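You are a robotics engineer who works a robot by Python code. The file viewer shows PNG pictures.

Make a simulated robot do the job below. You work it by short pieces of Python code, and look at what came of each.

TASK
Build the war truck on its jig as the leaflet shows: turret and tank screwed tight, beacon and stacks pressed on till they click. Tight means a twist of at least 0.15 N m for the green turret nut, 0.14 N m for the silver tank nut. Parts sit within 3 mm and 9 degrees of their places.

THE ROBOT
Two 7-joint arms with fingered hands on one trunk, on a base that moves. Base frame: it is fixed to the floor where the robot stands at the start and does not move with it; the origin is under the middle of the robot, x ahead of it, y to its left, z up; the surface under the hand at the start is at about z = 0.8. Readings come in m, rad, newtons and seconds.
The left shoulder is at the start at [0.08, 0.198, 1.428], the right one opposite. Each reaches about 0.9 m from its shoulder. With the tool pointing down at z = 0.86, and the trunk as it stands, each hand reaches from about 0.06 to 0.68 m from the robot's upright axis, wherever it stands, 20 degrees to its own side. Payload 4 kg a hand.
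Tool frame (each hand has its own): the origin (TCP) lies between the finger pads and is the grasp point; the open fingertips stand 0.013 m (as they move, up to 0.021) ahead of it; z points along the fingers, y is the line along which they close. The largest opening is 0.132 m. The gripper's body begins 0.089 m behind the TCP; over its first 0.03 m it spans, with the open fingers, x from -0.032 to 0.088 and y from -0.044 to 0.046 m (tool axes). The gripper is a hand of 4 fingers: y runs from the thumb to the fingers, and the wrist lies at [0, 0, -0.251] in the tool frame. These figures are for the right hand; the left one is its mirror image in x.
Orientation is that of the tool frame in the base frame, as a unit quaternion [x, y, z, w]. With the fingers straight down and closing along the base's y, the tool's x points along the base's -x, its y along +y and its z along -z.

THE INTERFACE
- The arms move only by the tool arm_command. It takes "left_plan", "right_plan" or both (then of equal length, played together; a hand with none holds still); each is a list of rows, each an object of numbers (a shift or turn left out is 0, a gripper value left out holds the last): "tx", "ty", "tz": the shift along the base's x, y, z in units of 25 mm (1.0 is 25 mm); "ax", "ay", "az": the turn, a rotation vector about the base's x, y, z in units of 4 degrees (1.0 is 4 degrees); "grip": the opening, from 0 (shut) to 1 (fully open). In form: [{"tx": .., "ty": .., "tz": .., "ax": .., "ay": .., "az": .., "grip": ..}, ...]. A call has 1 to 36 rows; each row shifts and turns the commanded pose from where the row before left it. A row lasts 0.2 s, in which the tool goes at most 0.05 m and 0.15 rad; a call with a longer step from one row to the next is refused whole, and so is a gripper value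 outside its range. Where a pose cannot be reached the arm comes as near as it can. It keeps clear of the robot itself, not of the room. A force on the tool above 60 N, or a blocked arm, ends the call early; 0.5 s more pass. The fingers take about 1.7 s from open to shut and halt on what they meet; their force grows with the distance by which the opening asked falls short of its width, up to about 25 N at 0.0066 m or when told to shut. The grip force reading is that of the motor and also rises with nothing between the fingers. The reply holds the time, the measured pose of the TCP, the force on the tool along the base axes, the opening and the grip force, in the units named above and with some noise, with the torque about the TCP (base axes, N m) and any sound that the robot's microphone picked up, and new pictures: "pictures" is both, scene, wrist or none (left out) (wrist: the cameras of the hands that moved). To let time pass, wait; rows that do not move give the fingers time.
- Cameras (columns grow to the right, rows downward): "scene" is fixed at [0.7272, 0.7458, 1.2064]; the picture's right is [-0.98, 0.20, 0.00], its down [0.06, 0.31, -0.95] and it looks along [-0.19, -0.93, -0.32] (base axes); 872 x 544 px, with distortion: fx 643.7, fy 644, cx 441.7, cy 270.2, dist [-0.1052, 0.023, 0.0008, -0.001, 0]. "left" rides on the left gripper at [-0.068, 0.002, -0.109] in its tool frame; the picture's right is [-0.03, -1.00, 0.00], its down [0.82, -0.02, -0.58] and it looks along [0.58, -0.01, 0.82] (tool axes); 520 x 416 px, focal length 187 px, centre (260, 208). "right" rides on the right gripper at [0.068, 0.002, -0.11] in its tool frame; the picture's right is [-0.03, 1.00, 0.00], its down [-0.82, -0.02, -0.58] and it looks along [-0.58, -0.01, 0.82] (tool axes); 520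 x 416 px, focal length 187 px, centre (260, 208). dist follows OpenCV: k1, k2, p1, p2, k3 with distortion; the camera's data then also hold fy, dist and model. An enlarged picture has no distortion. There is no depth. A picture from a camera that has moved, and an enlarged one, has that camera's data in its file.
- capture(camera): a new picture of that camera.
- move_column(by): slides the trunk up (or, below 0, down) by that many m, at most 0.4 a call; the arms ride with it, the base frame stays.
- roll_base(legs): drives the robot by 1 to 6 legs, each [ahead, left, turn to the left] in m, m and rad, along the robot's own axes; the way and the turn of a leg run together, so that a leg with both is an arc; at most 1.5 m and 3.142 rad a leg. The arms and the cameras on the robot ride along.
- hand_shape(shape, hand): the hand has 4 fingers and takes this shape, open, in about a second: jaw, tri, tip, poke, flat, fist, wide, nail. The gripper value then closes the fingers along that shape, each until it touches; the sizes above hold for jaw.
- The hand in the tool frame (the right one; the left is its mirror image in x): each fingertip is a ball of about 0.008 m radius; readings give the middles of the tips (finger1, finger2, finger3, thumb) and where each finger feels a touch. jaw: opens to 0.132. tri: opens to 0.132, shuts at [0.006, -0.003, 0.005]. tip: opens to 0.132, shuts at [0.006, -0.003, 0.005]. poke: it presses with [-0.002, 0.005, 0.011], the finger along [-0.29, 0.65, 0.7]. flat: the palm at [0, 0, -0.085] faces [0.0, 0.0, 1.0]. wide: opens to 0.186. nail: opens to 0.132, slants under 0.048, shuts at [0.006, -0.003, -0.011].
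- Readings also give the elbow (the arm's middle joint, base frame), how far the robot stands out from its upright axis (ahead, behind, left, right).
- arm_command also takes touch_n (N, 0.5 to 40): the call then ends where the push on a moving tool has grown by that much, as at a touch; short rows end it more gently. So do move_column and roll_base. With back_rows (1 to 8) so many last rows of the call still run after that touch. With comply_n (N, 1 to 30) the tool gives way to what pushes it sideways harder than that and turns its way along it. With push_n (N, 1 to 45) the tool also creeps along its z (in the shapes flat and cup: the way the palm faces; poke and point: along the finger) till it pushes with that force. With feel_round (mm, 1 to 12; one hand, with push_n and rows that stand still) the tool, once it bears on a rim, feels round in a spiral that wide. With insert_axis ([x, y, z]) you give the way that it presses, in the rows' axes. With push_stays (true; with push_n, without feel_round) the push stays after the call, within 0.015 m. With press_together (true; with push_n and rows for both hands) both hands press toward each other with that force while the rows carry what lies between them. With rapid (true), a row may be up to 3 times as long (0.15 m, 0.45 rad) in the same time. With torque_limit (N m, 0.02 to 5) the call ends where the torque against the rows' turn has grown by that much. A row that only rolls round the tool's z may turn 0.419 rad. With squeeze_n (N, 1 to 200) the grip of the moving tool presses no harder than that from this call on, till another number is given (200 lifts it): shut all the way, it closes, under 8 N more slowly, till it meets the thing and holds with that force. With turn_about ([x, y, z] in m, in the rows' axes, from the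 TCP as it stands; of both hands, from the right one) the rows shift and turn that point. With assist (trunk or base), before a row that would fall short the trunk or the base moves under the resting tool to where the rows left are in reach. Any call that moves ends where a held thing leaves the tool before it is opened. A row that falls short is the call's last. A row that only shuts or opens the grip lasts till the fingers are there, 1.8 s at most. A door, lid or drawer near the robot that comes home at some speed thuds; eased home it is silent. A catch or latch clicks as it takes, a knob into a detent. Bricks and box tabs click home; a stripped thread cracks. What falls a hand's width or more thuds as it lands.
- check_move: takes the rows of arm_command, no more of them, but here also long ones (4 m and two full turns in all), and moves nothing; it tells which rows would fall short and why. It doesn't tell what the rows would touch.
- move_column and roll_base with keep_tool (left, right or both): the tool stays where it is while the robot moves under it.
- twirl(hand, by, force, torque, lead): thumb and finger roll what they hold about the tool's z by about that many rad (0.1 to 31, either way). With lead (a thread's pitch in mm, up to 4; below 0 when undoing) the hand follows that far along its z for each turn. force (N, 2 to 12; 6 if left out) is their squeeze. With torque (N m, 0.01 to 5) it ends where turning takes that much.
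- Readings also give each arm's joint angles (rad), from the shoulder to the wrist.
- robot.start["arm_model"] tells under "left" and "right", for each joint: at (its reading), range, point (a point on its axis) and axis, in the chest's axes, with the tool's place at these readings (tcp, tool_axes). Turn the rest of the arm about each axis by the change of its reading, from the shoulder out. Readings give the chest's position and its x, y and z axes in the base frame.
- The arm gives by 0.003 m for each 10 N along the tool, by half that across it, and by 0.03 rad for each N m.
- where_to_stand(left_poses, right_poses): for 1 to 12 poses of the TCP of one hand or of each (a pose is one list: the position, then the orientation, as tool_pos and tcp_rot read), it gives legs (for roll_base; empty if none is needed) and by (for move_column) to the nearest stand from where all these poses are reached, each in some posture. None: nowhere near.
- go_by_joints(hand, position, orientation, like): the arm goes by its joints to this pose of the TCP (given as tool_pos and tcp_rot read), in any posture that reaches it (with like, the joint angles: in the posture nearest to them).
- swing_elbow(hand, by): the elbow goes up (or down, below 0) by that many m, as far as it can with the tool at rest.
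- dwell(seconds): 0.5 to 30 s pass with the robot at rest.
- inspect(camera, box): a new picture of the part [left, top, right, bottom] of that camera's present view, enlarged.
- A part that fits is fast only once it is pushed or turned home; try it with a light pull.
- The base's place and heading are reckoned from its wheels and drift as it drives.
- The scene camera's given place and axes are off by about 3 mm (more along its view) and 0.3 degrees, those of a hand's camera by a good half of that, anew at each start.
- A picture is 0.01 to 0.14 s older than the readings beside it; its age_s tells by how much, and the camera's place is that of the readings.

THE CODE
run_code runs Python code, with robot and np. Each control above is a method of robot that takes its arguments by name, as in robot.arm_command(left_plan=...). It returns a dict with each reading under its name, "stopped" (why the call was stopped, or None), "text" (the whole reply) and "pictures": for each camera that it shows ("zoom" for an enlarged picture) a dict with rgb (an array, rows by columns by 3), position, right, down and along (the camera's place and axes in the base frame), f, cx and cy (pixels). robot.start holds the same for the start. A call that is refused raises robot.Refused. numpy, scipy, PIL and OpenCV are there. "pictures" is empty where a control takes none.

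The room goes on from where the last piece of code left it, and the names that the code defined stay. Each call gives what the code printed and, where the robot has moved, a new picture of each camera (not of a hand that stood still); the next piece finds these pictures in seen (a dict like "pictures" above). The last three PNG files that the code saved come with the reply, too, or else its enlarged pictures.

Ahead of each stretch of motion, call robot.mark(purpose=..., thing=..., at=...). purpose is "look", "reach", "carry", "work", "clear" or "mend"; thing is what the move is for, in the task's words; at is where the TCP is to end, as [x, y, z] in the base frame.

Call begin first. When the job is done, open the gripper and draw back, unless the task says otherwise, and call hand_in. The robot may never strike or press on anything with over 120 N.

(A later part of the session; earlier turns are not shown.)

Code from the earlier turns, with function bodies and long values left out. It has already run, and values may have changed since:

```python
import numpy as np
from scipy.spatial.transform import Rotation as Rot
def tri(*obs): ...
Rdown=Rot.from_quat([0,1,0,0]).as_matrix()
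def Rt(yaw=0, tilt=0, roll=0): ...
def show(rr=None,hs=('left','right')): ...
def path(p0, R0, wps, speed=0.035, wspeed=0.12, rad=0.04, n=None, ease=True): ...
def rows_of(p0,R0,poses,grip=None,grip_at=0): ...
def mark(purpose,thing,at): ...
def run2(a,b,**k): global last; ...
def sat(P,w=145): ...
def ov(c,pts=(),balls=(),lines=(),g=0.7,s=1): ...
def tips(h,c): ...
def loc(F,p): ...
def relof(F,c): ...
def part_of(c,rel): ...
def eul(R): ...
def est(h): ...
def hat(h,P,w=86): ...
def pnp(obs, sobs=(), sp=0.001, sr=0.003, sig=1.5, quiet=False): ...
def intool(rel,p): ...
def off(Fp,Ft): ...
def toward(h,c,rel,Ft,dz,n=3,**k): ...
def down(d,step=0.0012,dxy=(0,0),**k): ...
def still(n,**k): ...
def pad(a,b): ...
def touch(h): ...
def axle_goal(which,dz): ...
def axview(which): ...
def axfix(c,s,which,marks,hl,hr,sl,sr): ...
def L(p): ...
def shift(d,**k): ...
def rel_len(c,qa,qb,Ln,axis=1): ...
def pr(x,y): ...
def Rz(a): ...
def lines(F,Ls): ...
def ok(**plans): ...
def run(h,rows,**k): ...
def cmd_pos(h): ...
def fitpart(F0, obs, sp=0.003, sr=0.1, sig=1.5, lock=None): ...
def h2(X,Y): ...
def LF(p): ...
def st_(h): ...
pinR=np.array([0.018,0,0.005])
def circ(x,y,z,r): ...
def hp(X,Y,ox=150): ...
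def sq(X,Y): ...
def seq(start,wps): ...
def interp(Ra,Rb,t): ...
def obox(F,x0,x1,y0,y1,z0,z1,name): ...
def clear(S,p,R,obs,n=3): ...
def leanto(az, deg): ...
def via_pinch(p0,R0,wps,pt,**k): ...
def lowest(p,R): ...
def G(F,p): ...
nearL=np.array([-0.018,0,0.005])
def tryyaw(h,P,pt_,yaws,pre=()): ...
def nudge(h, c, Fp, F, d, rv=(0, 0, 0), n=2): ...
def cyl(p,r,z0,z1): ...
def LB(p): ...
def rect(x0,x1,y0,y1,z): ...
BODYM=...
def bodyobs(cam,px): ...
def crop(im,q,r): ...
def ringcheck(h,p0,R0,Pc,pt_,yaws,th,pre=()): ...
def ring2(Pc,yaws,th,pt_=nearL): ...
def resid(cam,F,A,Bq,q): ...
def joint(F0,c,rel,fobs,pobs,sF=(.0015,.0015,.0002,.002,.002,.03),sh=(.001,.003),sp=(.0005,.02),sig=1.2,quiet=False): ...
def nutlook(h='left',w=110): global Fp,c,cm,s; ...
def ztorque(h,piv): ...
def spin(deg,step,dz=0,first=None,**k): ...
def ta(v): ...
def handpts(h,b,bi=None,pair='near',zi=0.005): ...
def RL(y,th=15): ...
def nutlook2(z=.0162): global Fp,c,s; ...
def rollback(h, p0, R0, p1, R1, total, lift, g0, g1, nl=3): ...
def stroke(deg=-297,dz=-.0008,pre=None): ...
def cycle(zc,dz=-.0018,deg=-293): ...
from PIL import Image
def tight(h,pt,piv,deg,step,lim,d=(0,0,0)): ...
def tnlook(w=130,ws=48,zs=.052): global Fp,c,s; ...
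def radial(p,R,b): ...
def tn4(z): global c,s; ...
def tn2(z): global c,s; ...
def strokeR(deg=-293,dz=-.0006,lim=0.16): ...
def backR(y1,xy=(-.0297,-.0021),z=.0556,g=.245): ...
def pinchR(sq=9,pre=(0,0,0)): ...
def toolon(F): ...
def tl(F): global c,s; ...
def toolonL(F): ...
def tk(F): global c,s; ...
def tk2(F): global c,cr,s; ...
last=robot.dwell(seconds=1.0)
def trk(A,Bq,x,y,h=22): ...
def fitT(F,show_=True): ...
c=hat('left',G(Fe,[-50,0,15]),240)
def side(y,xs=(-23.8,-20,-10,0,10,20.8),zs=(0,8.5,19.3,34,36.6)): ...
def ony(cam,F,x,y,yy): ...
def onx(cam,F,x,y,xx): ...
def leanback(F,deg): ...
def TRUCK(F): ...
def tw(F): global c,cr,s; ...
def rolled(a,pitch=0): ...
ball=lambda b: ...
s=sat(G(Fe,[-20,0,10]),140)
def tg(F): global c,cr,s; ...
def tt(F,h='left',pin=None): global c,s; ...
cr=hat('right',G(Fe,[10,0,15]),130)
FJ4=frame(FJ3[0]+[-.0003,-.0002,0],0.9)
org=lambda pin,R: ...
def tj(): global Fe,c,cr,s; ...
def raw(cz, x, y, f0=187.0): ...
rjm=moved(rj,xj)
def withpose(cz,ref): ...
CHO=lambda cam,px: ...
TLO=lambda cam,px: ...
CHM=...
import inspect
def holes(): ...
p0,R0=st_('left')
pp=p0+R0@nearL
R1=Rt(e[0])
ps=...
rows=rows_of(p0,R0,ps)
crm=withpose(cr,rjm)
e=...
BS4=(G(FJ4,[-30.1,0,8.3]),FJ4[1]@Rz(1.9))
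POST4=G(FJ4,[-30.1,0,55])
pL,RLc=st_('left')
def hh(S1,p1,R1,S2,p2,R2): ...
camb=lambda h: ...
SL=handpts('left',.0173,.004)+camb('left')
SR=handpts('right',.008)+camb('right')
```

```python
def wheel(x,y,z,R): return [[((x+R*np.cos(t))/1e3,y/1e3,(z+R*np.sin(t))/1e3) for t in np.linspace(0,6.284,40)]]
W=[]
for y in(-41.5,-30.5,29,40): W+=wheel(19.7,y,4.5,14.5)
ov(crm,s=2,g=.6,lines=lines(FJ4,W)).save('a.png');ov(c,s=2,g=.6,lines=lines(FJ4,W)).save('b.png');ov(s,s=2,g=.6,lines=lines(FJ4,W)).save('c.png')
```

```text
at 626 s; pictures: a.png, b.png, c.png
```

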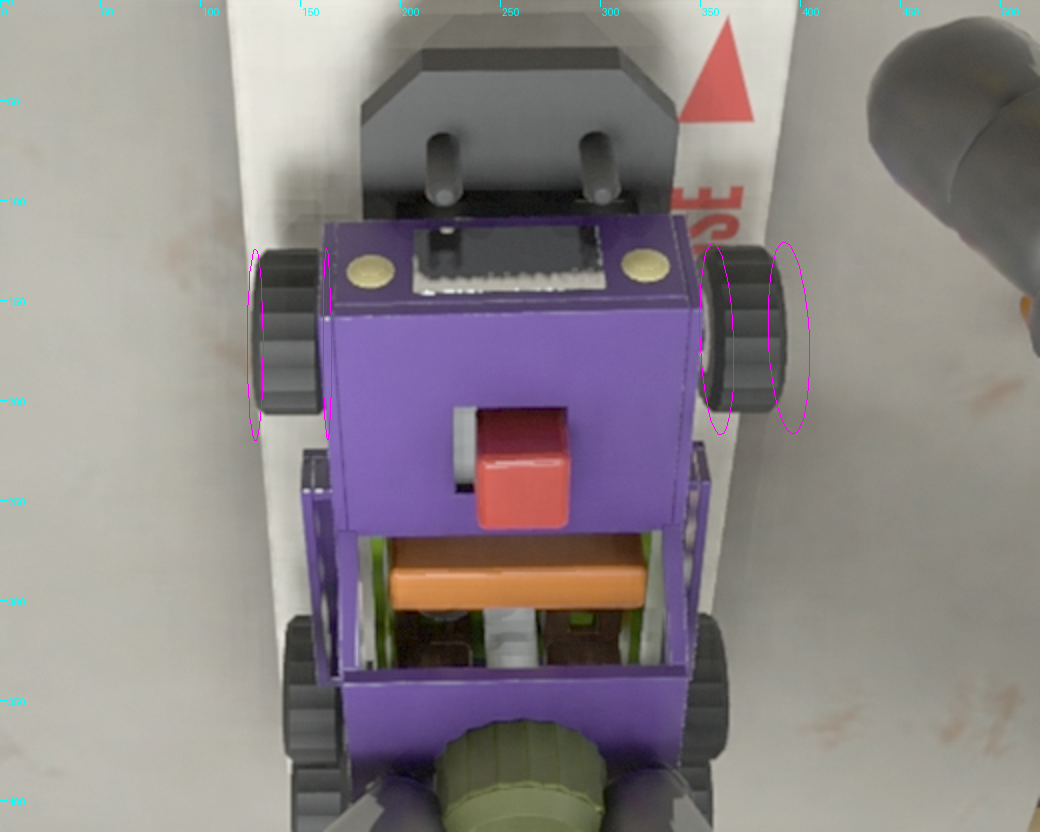

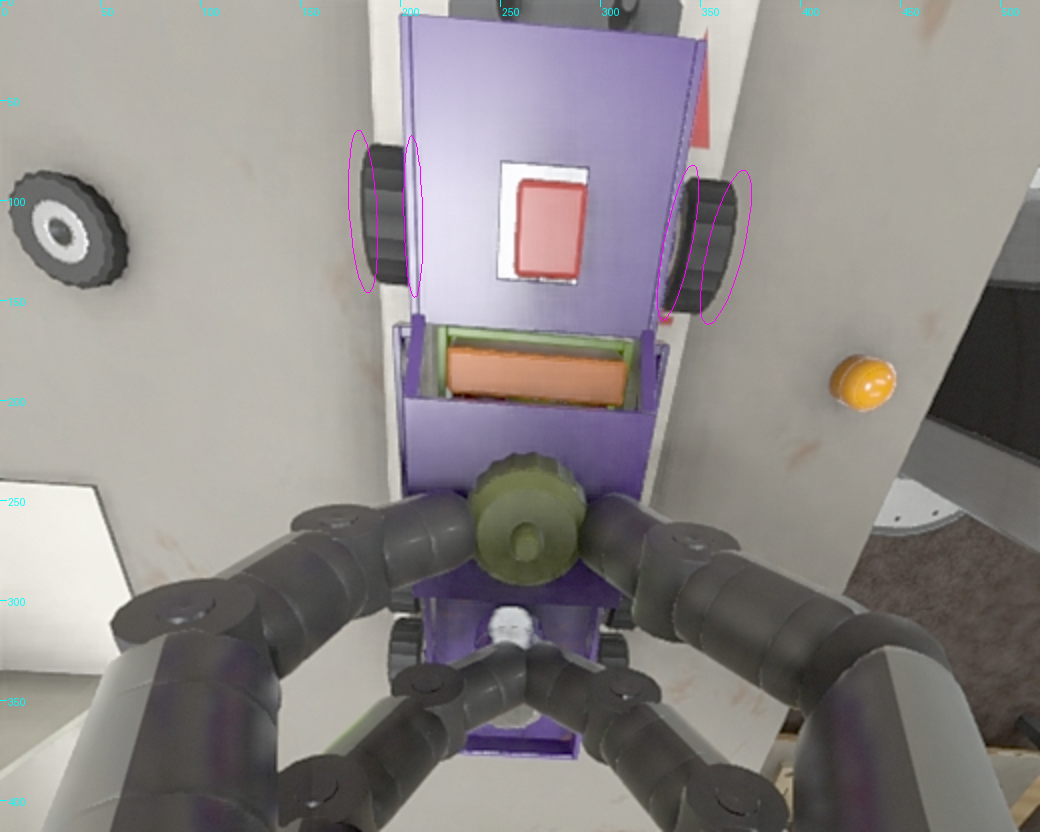

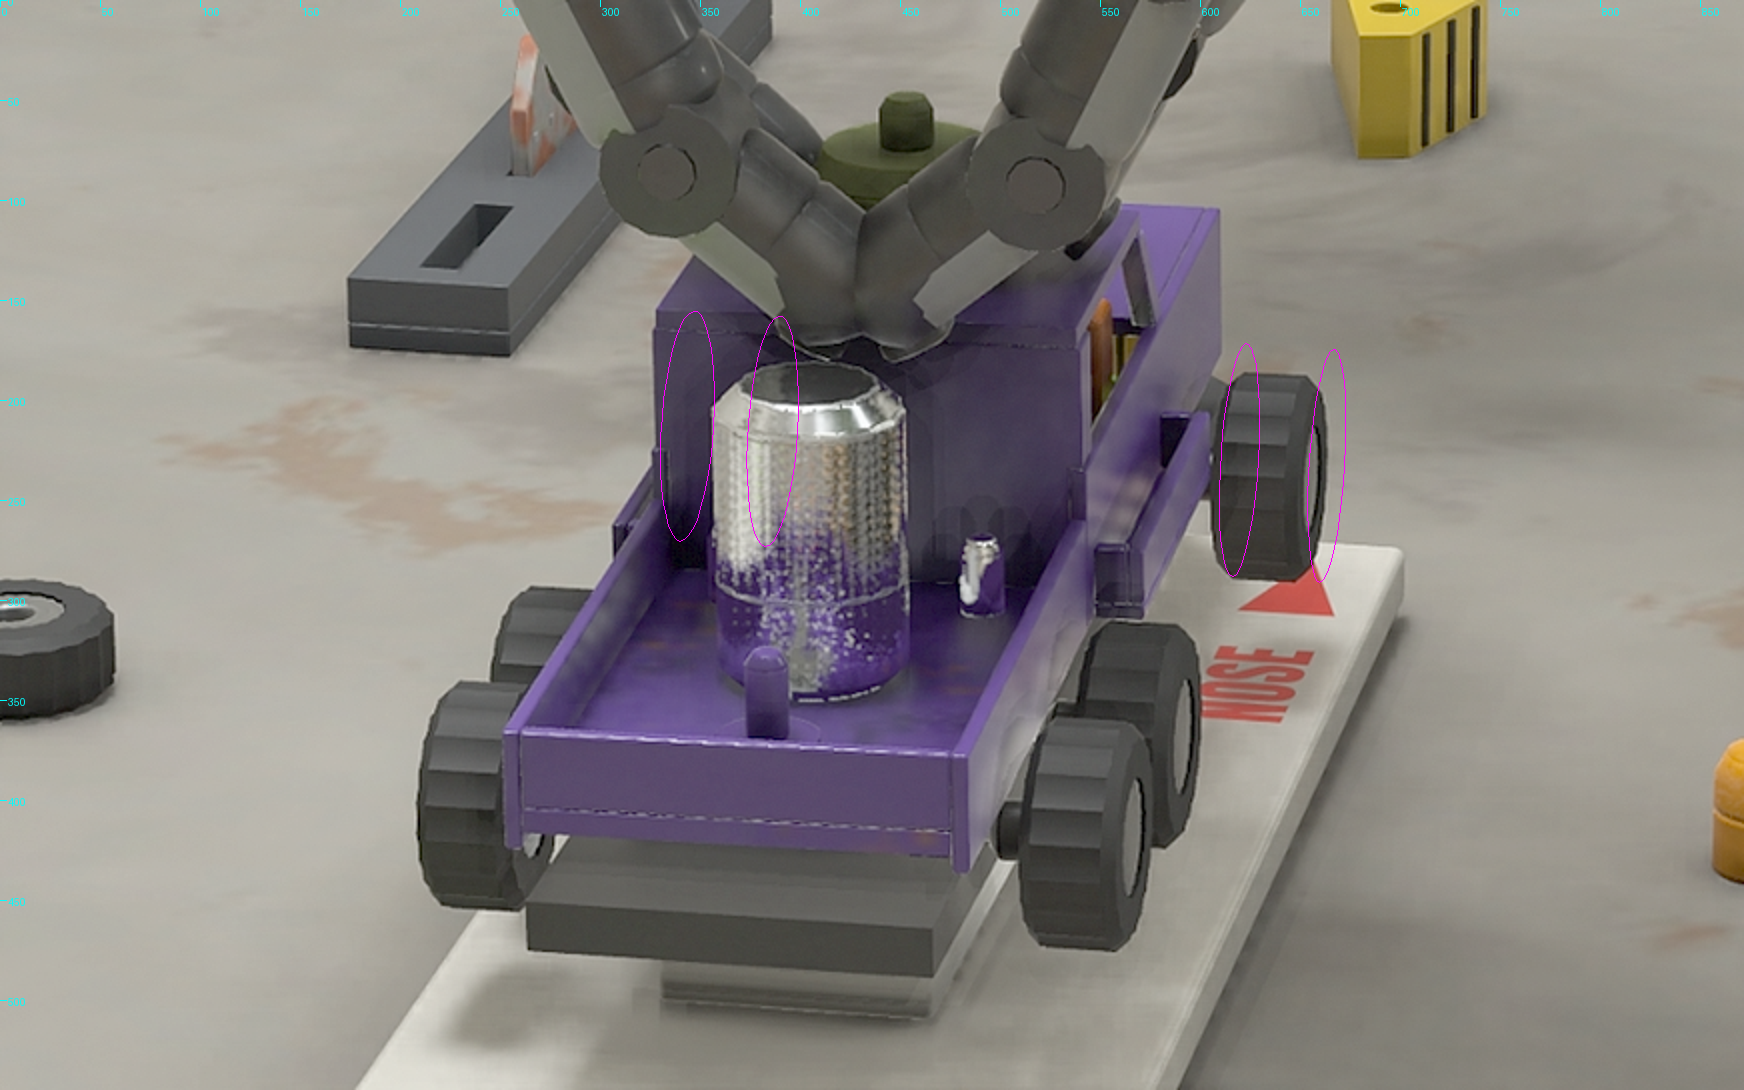

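```python
farR=pinR*[-1,1,1]
SR=handpts('right',.020)+camb('right')
obsT=TRUCK(BS4)[:-1]+[obox(FJ4,.0129,.027,-.0062,.0069,.02,.0345,'scoop'),obox(FJ4,.052,.0574,.008,.0137,0,.0118,'pinL'),obox(FJ4,.052,.0574,-.0137,-.008,0,.0118,'pinR'),obox(FJ4,.04,.067,-.023,.023,-.005,0,'nose')]
for lean in(25,28,32):
    Rr=Rot.from_rotvec(FJ4[1][:,1]*np.radians(lean)).as_matrix()@toolon(FJ4)
    p=G(FJ4,[35,2.1,27.6+9])-Rr@farR
    res=[hh(SL,POST4+Rz(-a)@(pL-POST4),Rz(-a)@RLc,SR,p,Rr)[0] for a in(0,30,60,90,120)]
    print(lean,(FJ4[1].T@Rr[:,2]).round(2),res,clear(SR,p,Rr,obsT,5))
RG=Rot.from_rotvec(FJ4[1][:,1]*np.radians(28)).as_matrix()@toolon(FJ4);pG=G(FJ4,[35,2.1,27.6+9])-RG@farR
p0,R0=st_('right');ps=path(p0,R0,[(pG+[0,-.012,.03],RG),(pG+[0,0,.007],RG)],speed=.02,rad=.012)
print(len(ps),[ (hh(SL,pL,RLc,handpts('right',b)+camb('right'),p,R)[0],clear(handpts('right',b),p,R,obsT,1)[0][:2]) for (p,R),b in zip(ps,np.linspace(.048,.02,len(ps)))])
rowsR=rows_of(p0,R0,ps,grip=.024/.132);print(ok(right_plan=rowsR))
Image.fromarray(np.zeros((8,8,3),np.uint8)).save('t.png')
```

```text
25 [-0.42 -0.   -0.91] [np.float64(22.6), np.float64(17.1), np.float64(28.4), np.float64(30.2), np.float64(24.8)] [(np.float64(-1.0), 'sides', [-15.0, 21.0, 13.0]), (np.float64(6.1), 'pinR', [15.0, 21.0, 13.0]), (np.float64(6.3), 'scoop', [-18.0, 20.0, 5.0]), (np.float64(7.3), 'fwheels', [-15.0, 21.0, 13.0]), (np.float64(8.3), 'pinL', [18.0, -20.0, 5.0])]
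28 [-0.47  0.   -0.88] [np.float64(29.3), np.float64(23.3), np.float64(30.1), np.float64(30.2), np.float64(25.1)] [(np.float64(-1.0), 'sides', [-15.0, 21.0, 13.0]), (np.float64(4.9), 'pinR', [15.0, 21.0, 13.0]), (np.float64(6.3), 'scoop', [-18.0, 20.0, 5.0]), (np.float64(6.9), 'pinL', [18.0, -20.0, 5.0]), (np.float64(7.3), 'fwheels', [-15.0, 21.0, 13.0])]
32 [-0.53 -0.   -0.85] [np.float64(38.2), np.float64(31.5), np.float64(30.2), np.float64(30.2), np.float64(25.3)] [(np.float64(-0.9), 'sides', [-15.0, 21.0, 13.0]), (np.float64(2.8), 'pinR', [18.0, 20.0, 5.0]), (np.float64(5.0), 'pinL', [18.0, -20.0, 5.0]), (np.float64(6.3), 'scoop', [-18.0, 20.0, 5.0]), (np.float64(7.4), 'fwheels', [-15.0, 21.0, 13.0])]
8 [(np.float64(54.6), (np.float64(81.0), 'sides')), (np.float64(51.9), (np.float64(69.4), 'sides')), (np.float64(46.9), (np.float64(54.6), 'sides')), (np.float64(40.8), (np.float64(42.2), 'sides')), (np.float64(35.0), (np.float64(32.9), 'sides')), (np.float64(30.5), (np.float64(21.8), 'sides')), (np.float64(29.1), (np.float64(10.7), 'sides')), (np.float64(27.6), (np.float64(6.0), 'sides'))]
True
at 626 s; pictures: scene, t.png
```

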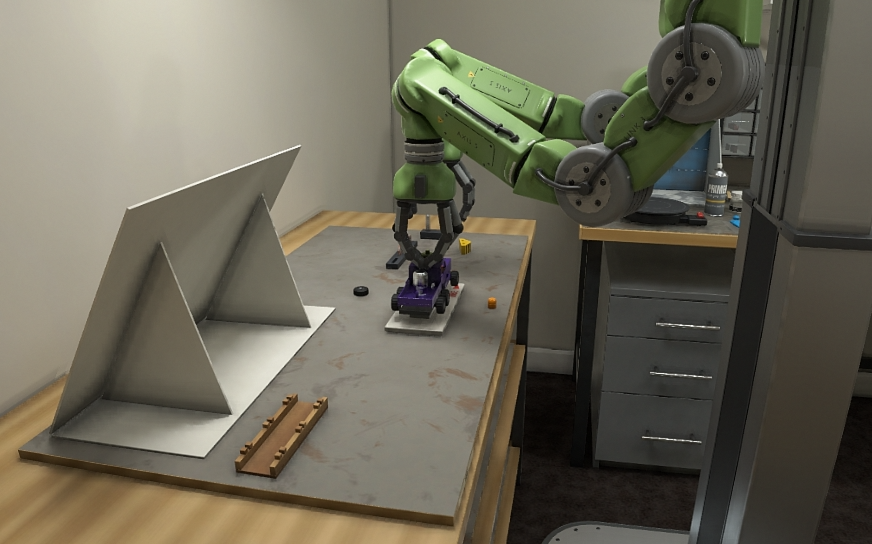

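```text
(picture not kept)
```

```python
mark('reach','war truck (hold it down on the jig)',pG)
RG=Rot.from_rotvec(FJ4[1][:,1]*np.radians(27)).as_matrix()@toolon(FJ4);pG=G(FJ4,[34.5,2.1,27.6+9])-RG@farR
ps=path(p0,R0,[(pG+[0,-.012,.03],RG),(pG+[0,0,.007],RG)],speed=.018,rad=.012)
rowsR=rows_of(p0,R0,ps,grip=.024/.132)+still(2)
rowsL=down(.0012,step=.0006)+still(len(rowsR)-2)
run2(rowsL,rowsR);touch('left');touch('right');print(last.get('left_mean force'),last.get('right_mean force'))
def tg2():
    global c,s,cr
    c=hat('left',G(FJ4,[10,0,30]),260);s=sat(G(FJ4,[-20,0,35]),130);cr=hat('right',G(FJ4,[30,0,25]),200)
    for im,nm,h in((c,'a','right'),(s,'b','right'),(cr,'c','right')): ov(im,s=2,g=.6,lines=lines(BS4,BODYM[:2]),balls=[(t,.008) for t in tips('right',cr)]).save(nm+'.png')
    print('far pair in FJ4',(loc(FJ4,cr['tp']+cr['tR']@farR)*1000).round(1),'pinch',(loc(FJ4,c['tp']+c['tR']@nearL)*1000).round(1))
tg2()
```

```text
t 628.0 stopped: None
left [0.5933 0.0517 0.9056] yaw,pitch,roll [-86.1   0.1  -0.5] F [-1.   0.8 -2. ] M [ 0.05  0.04 -0.03] w 0.012 gf 12.9 q [-0.49 -0.04  0.52  1.53  2.    2.7   2.55]
right [ 0.5974 -0.0498  0.8861] yaw,pitch,roll [91.   0.5 26.8] F [-0.3 -0.4 -0.5] M [ 0.03  0.   -0.01] w 0.0241 gf 0.1 q [ 0.02 -0.32  0.76  1.4   2.78  2.3  -0.75]
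["left joints allow a turn about the tool's z of: [5.934, -0.524]", "right joints allow a turn about the tool's z of: [3.665, -2.269]"]
[[-0.0175, 0.0173, 0.0043], [0.0181, 0.0026, 0.0055], [0.018, -0.0053, 0.005], [-0.0196, -0.0175, 0.0058]] ['left_touch: [[-0.0187, 0.0131, 0.0042], -, -, [-0.0175, -0.0127, 0.0048]]']
[[0.0174, 0.0205, 0.005], [-0.0184, 0.0203, 0.0045], [-0.0185, -0.0189, 0.0051], [0.0195, -0.02, 0.006]] []
[-0.27, 1.01, -2.25] [-0.05, 0.25, -0.02]
far pair in FJ4 [33.5  2.4 44. ] pinch [-30.   -0.2  54.8]
at 628 s; pictures: scene, right, a.png, b.png, c.png
```

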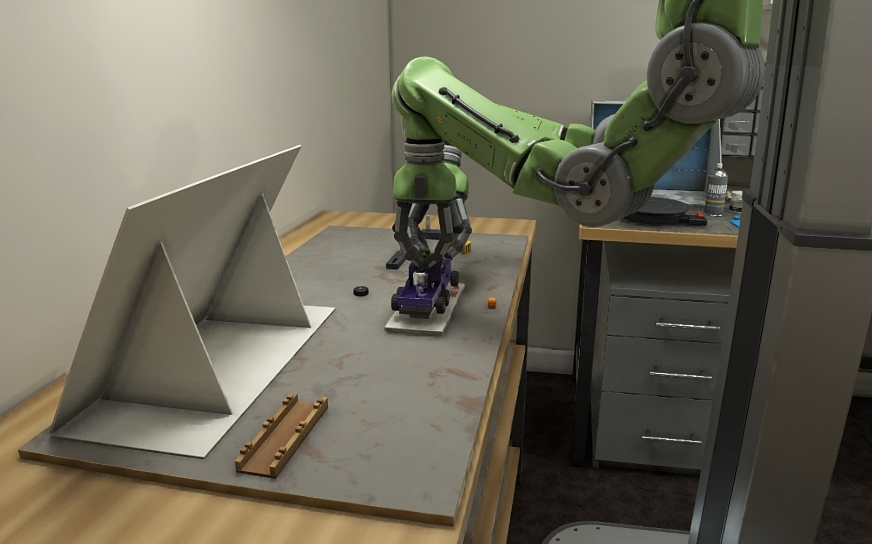

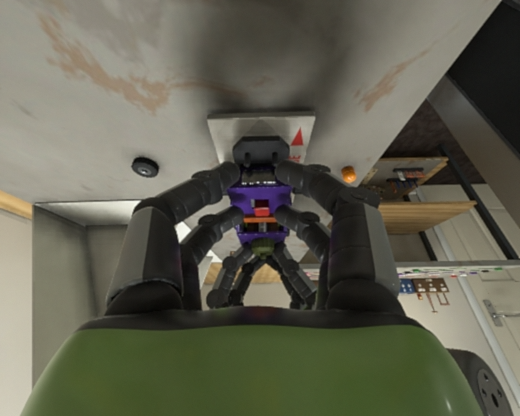

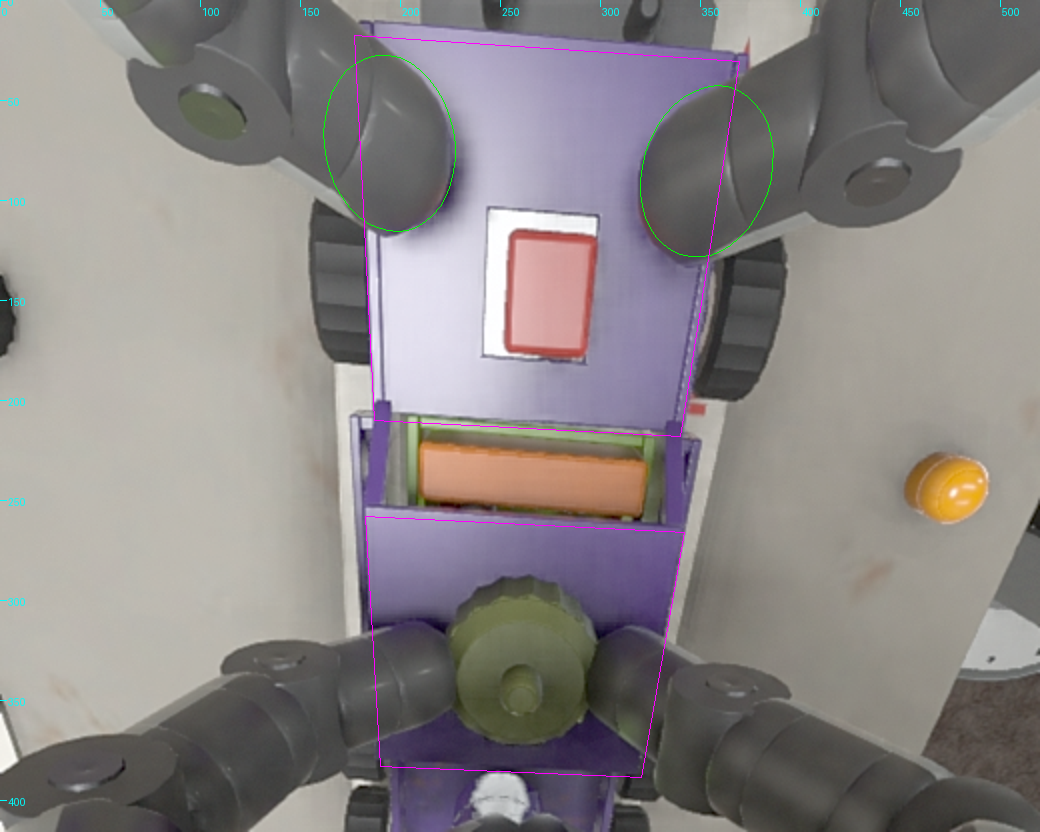

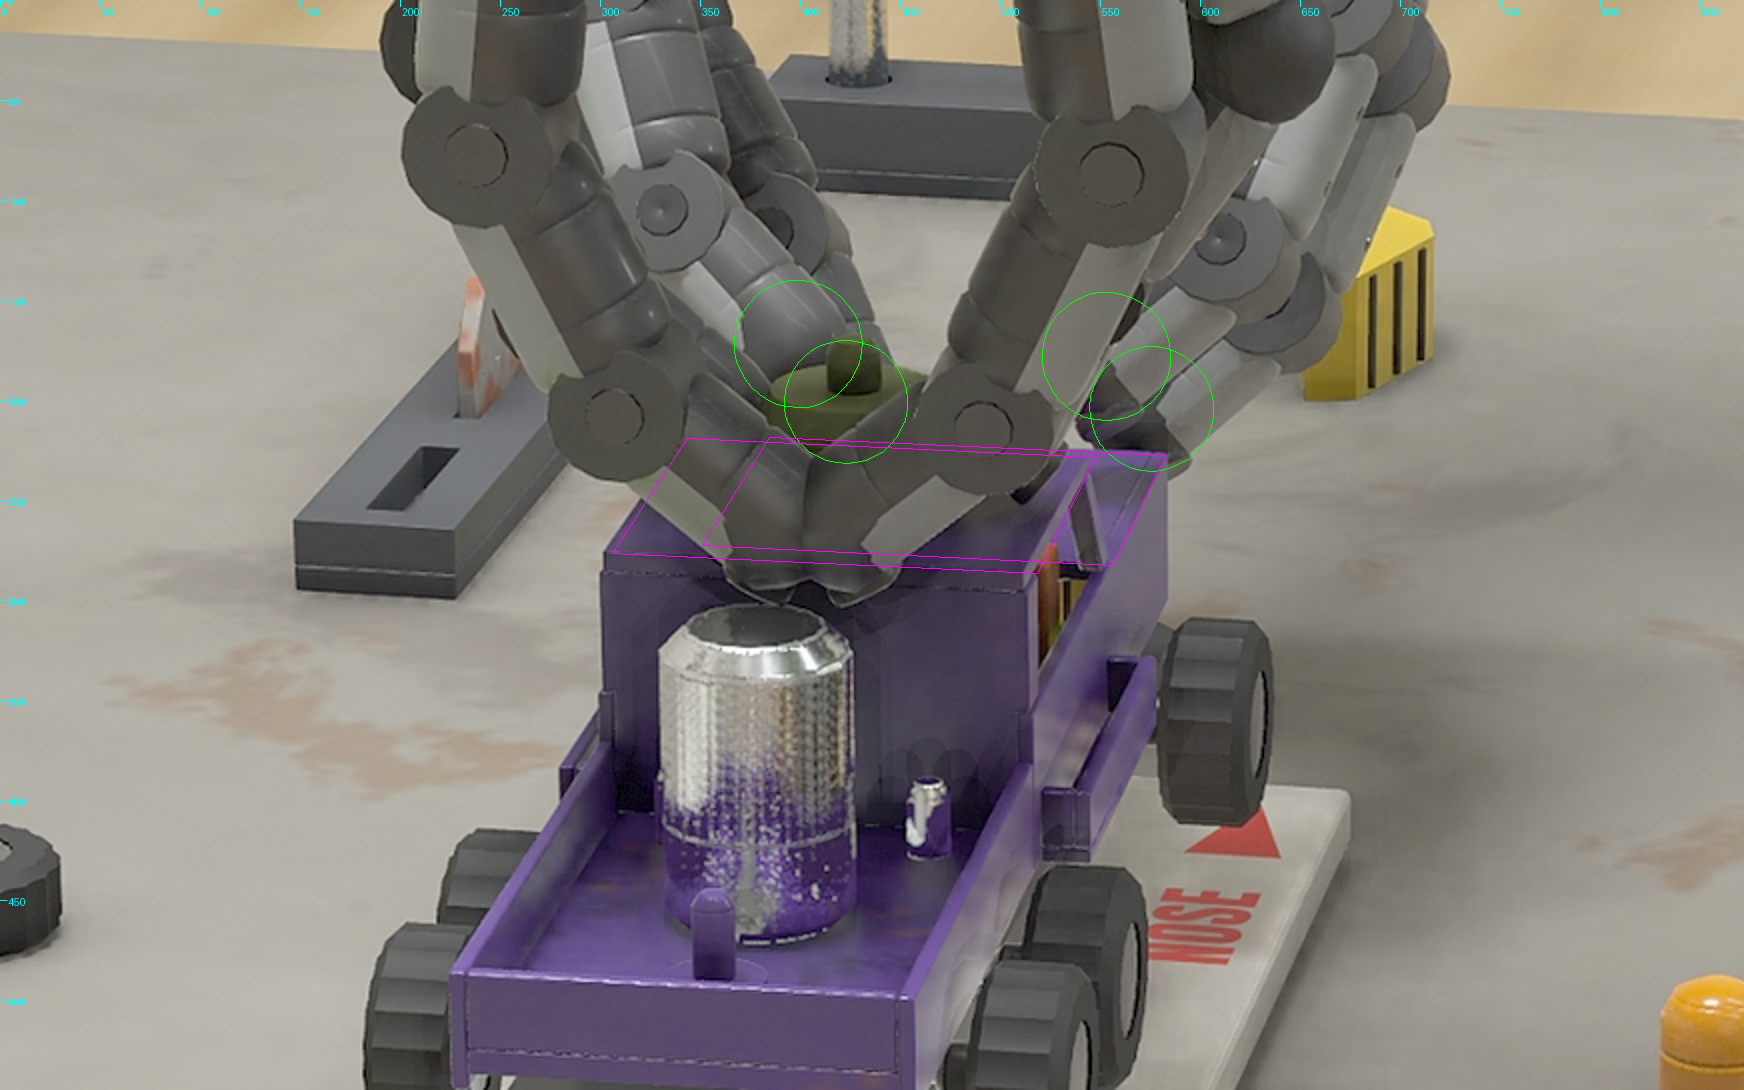

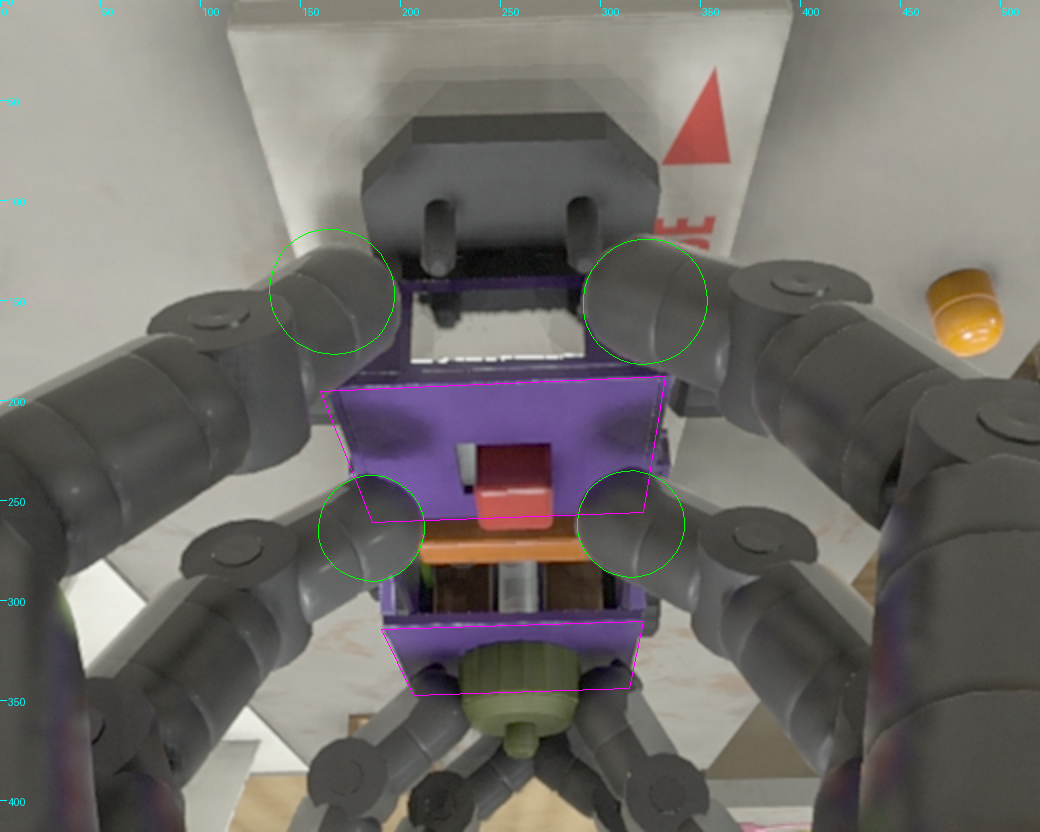

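```python
mark('work','war truck (hold it down on the jig)',pG-[0,0,.002])
run('right',down(.005,step=.0025)+down(.007,step=.0007)+still(3),touch_n=6.0);touch('right');touch('left');show(hs=('left',));print(last.get('left_mean force'),last.get('right_mean force'))
tg2()
```

```text
t 630.2 stopped: stopped in row 8 (right hand): the force on the tool changed by as much as was asked; the commanded pose now lies on the row's line, as far along as the tool got
right [ 0.5976 -0.0502  0.8795] yaw,pitch,roll [90.9  0.4 26.9] F [0.1 1.5 1.9] M [-0.16  0.03  0.02] w 0.0248 gf 0.1 q [ 0.02 -0.32  0.75  1.4   2.8   2.28 -0.74]
["right joints allow a turn about the tool's z of: [3.665, -2.269]", "stopped in row 8 (right hand): the force on the tool changed by as much as was asked; the commanded pose now lies on the row's line, as far along as the tool got"]
[[0.0174, 0.0205, 0.005], [-0.0184, 0.0203, 0.0045], [-0.0175, -0.0208, 0.0048], [0.0195, -0.02, 0.006]] ['right_touch: [-, -, [-0.0139, -0.0208, 0.0139], -]']
[[-0.0179, 0.0065, -0.0005], [0.0189, 0.0065, 0.0065], [0.0185, -0.0013, 0.0034], [-0.0186, -0.0055, -0.0006]] ['left_touch: [[-0.0197, 0.0024, 0.005], -, -, [-0.0177, -0.0035, 0.0025]]']
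t 630.2 stopped: stopped in row 8 (right hand): the force on the tool changed by as much as was asked; the commanded pose now lies on the row's line, as far along as the tool got
left [0.5916 0.0486 0.9078] yaw,pitch,roll [-86.1   0.   -0.7] F [ 1.  -1.8  6.4] M [-0.27 -0.09  0.01] w 0.0072 gf 13.2 q [-0.49 -0.04  0.53  1.53  2.    2.71  2.55]
None None
far pair in FJ4 [34.2  2.6 37.9] pinch [-28.3  -0.5  57.9]
at 631 s; pictures: scene, right, left, a.png, b.png, c.png
```

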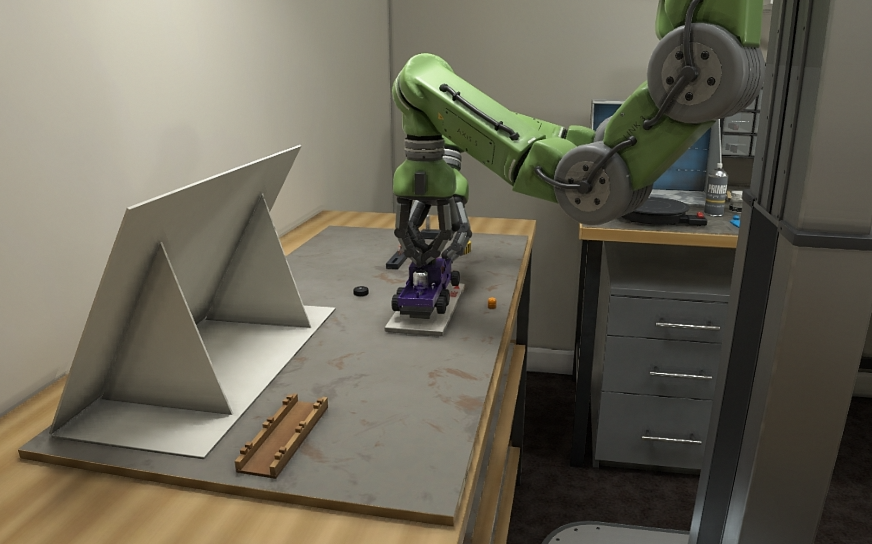

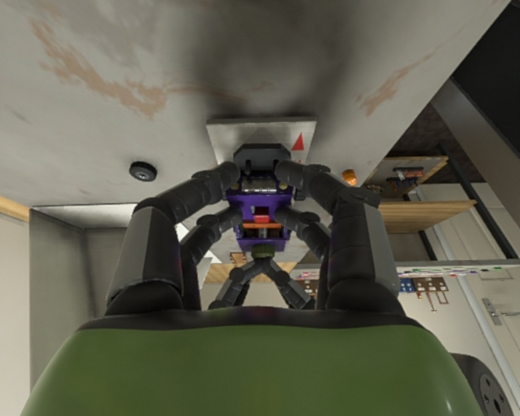

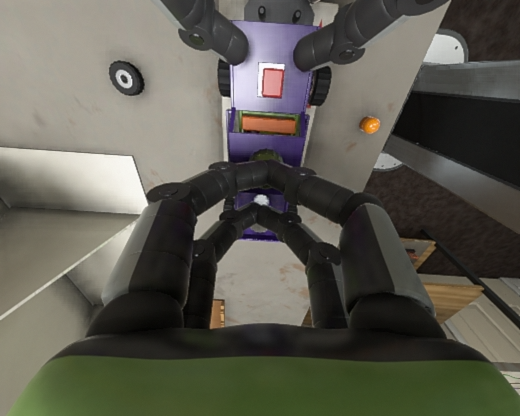

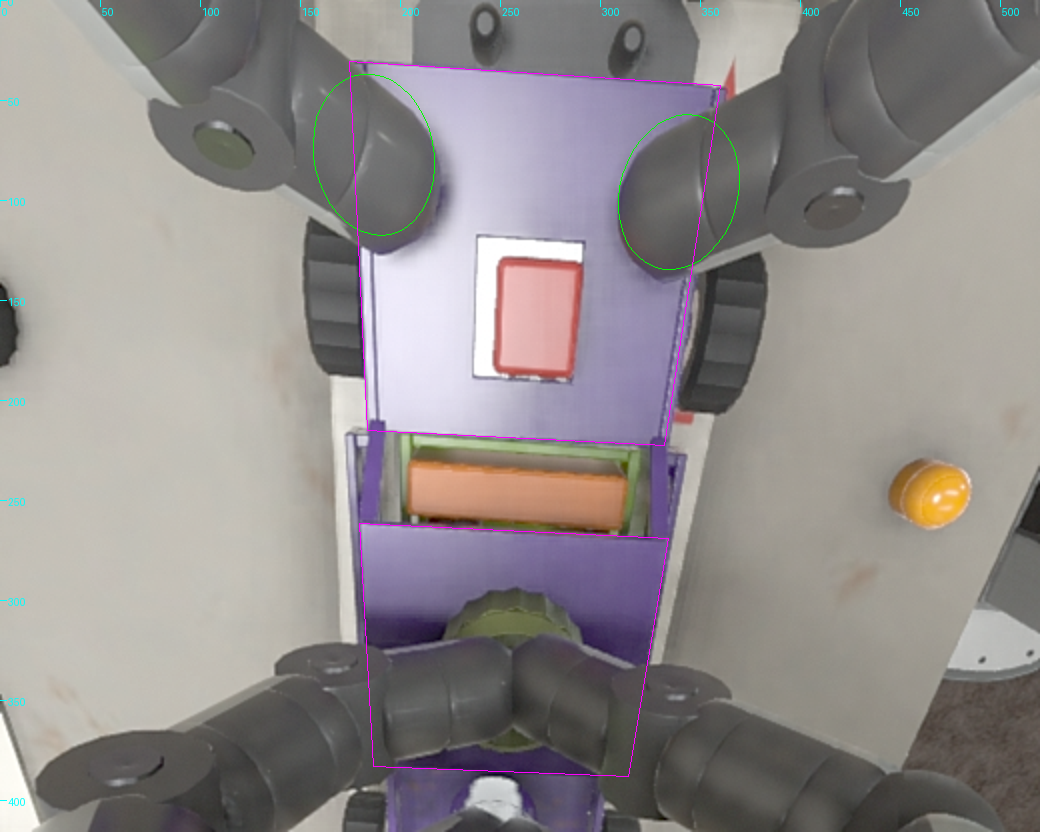

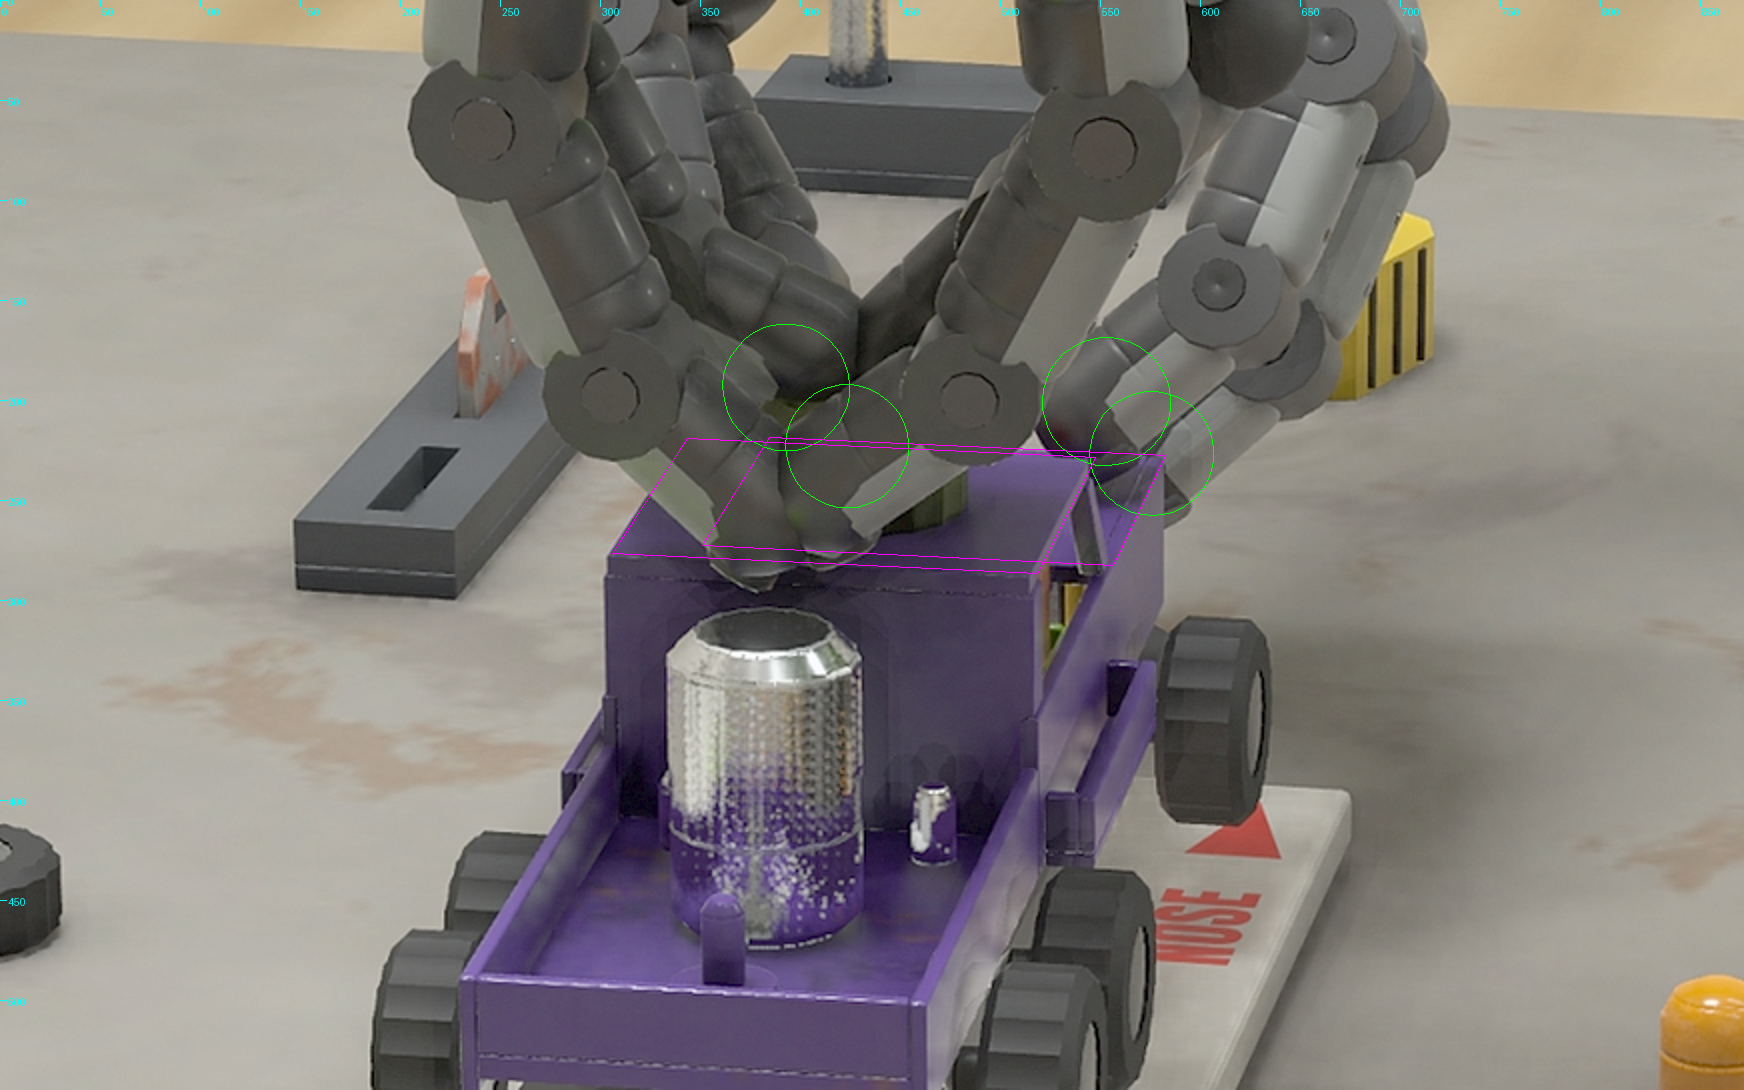

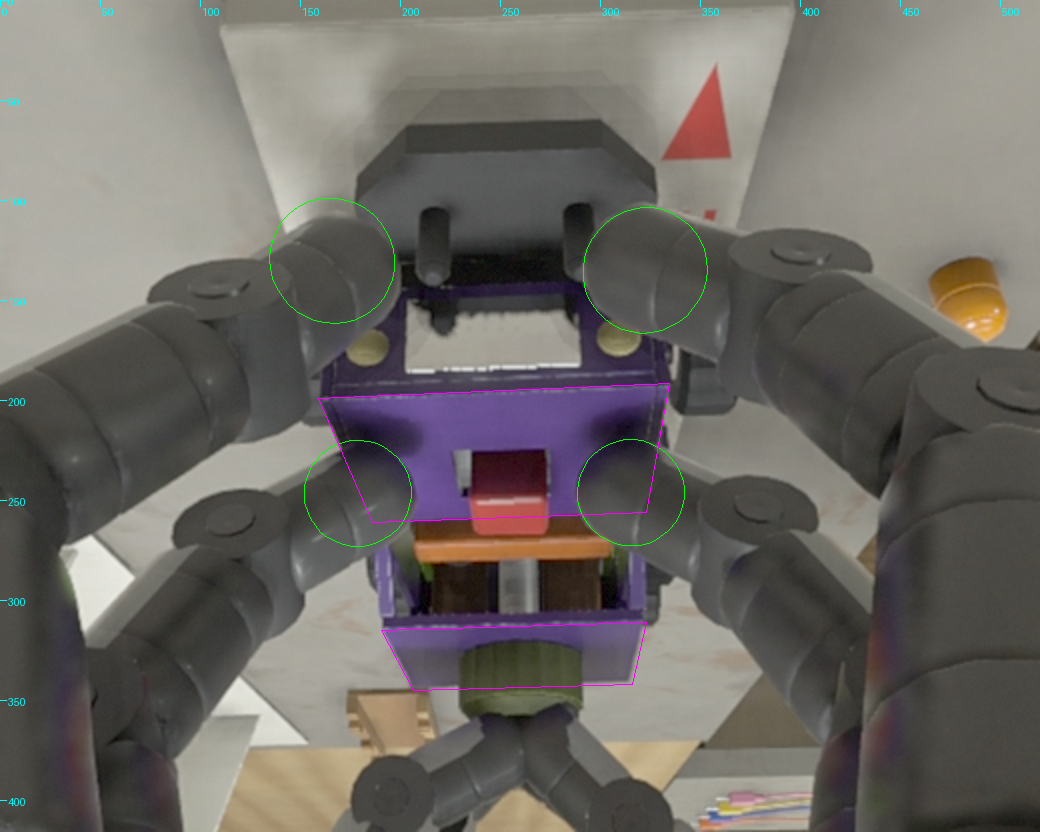

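```python
mark('mend','turret nut',cmd_pos('left'))
print(loc(BS4,cmd_pos('left')+est('left')[1]@nearL)*1000)
run2(still(7,grip=.031/.132),down(.0018,step=.0009)+still(5));touch('left');touch('right');print(last.get('left_mean force'),last.get('right_mean force'))
tt(BS4)
cr=hat('right',G(BS4,[0,0,43]),70);ov(cr,s=2,g=.6,balls=[(t,.008) for t in tips('left',c)],lines=lines(BS4,BODYM[:1]+circ(0,0,.0476,.0128)+circ(0,0,.0366,.0128)+circ(0,0,.0501,.010)+circ(0,0,.0568,.002))).save('c.png')
```

```text
[ 1.7504  0.4319 46.9204]
t 637.7 stopped: None
left [0.5935 0.049  0.9133] yaw,pitch,roll [-85.7  -0.5  -0.7] F [ 0.1 -0.5  0.5] M [-0.01 -0.01 -0.01] w 0.0307 gf 0.1 q [-0.49 -0.03  0.53  1.53  1.99  2.71  2.55]
right [ 0.5973 -0.0504  0.879 ] yaw,pitch,roll [90.8  0.4 27.2] F [-0.7 -0.9  5. ] M [0.07 0.08 0.02] w 0.0238 gf 0.0 q [ 0.02 -0.31  0.74  1.39  2.8   2.28 -0.74]
["left joints allow a turn about the tool's z of: [5.934, -0.524]", "right joints allow a turn about the tool's z of: [3.665, -2.269]"]
[[-0.0178, 0.0235, 0.0067], [0.018, 0.0235, 0.0049], [0.0182, -0.0232, 0.0041], [-0.0175, -0.0226, 0.0043]] []
[[0.0174, 0.0205, 0.005], [-0.0184, 0.0203, 0.0045], [-0.0184, -0.0212, 0.0057], [0.0195, -0.02, 0.006]] ['right_touch: [-, [-0.0141, 0.0191, 0.0139], [-0.0141, -0.0197, 0.0136], -]']
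[-0.4, 0.03, 0.13] [-0.88, -0.13, 4.28]
pinch in body [ 1.8  1.8 53.6] cmd [ 1.6 -0.5 48.1]
at 638 s; pictures: scene, left, a.png, b.png, c.png
```

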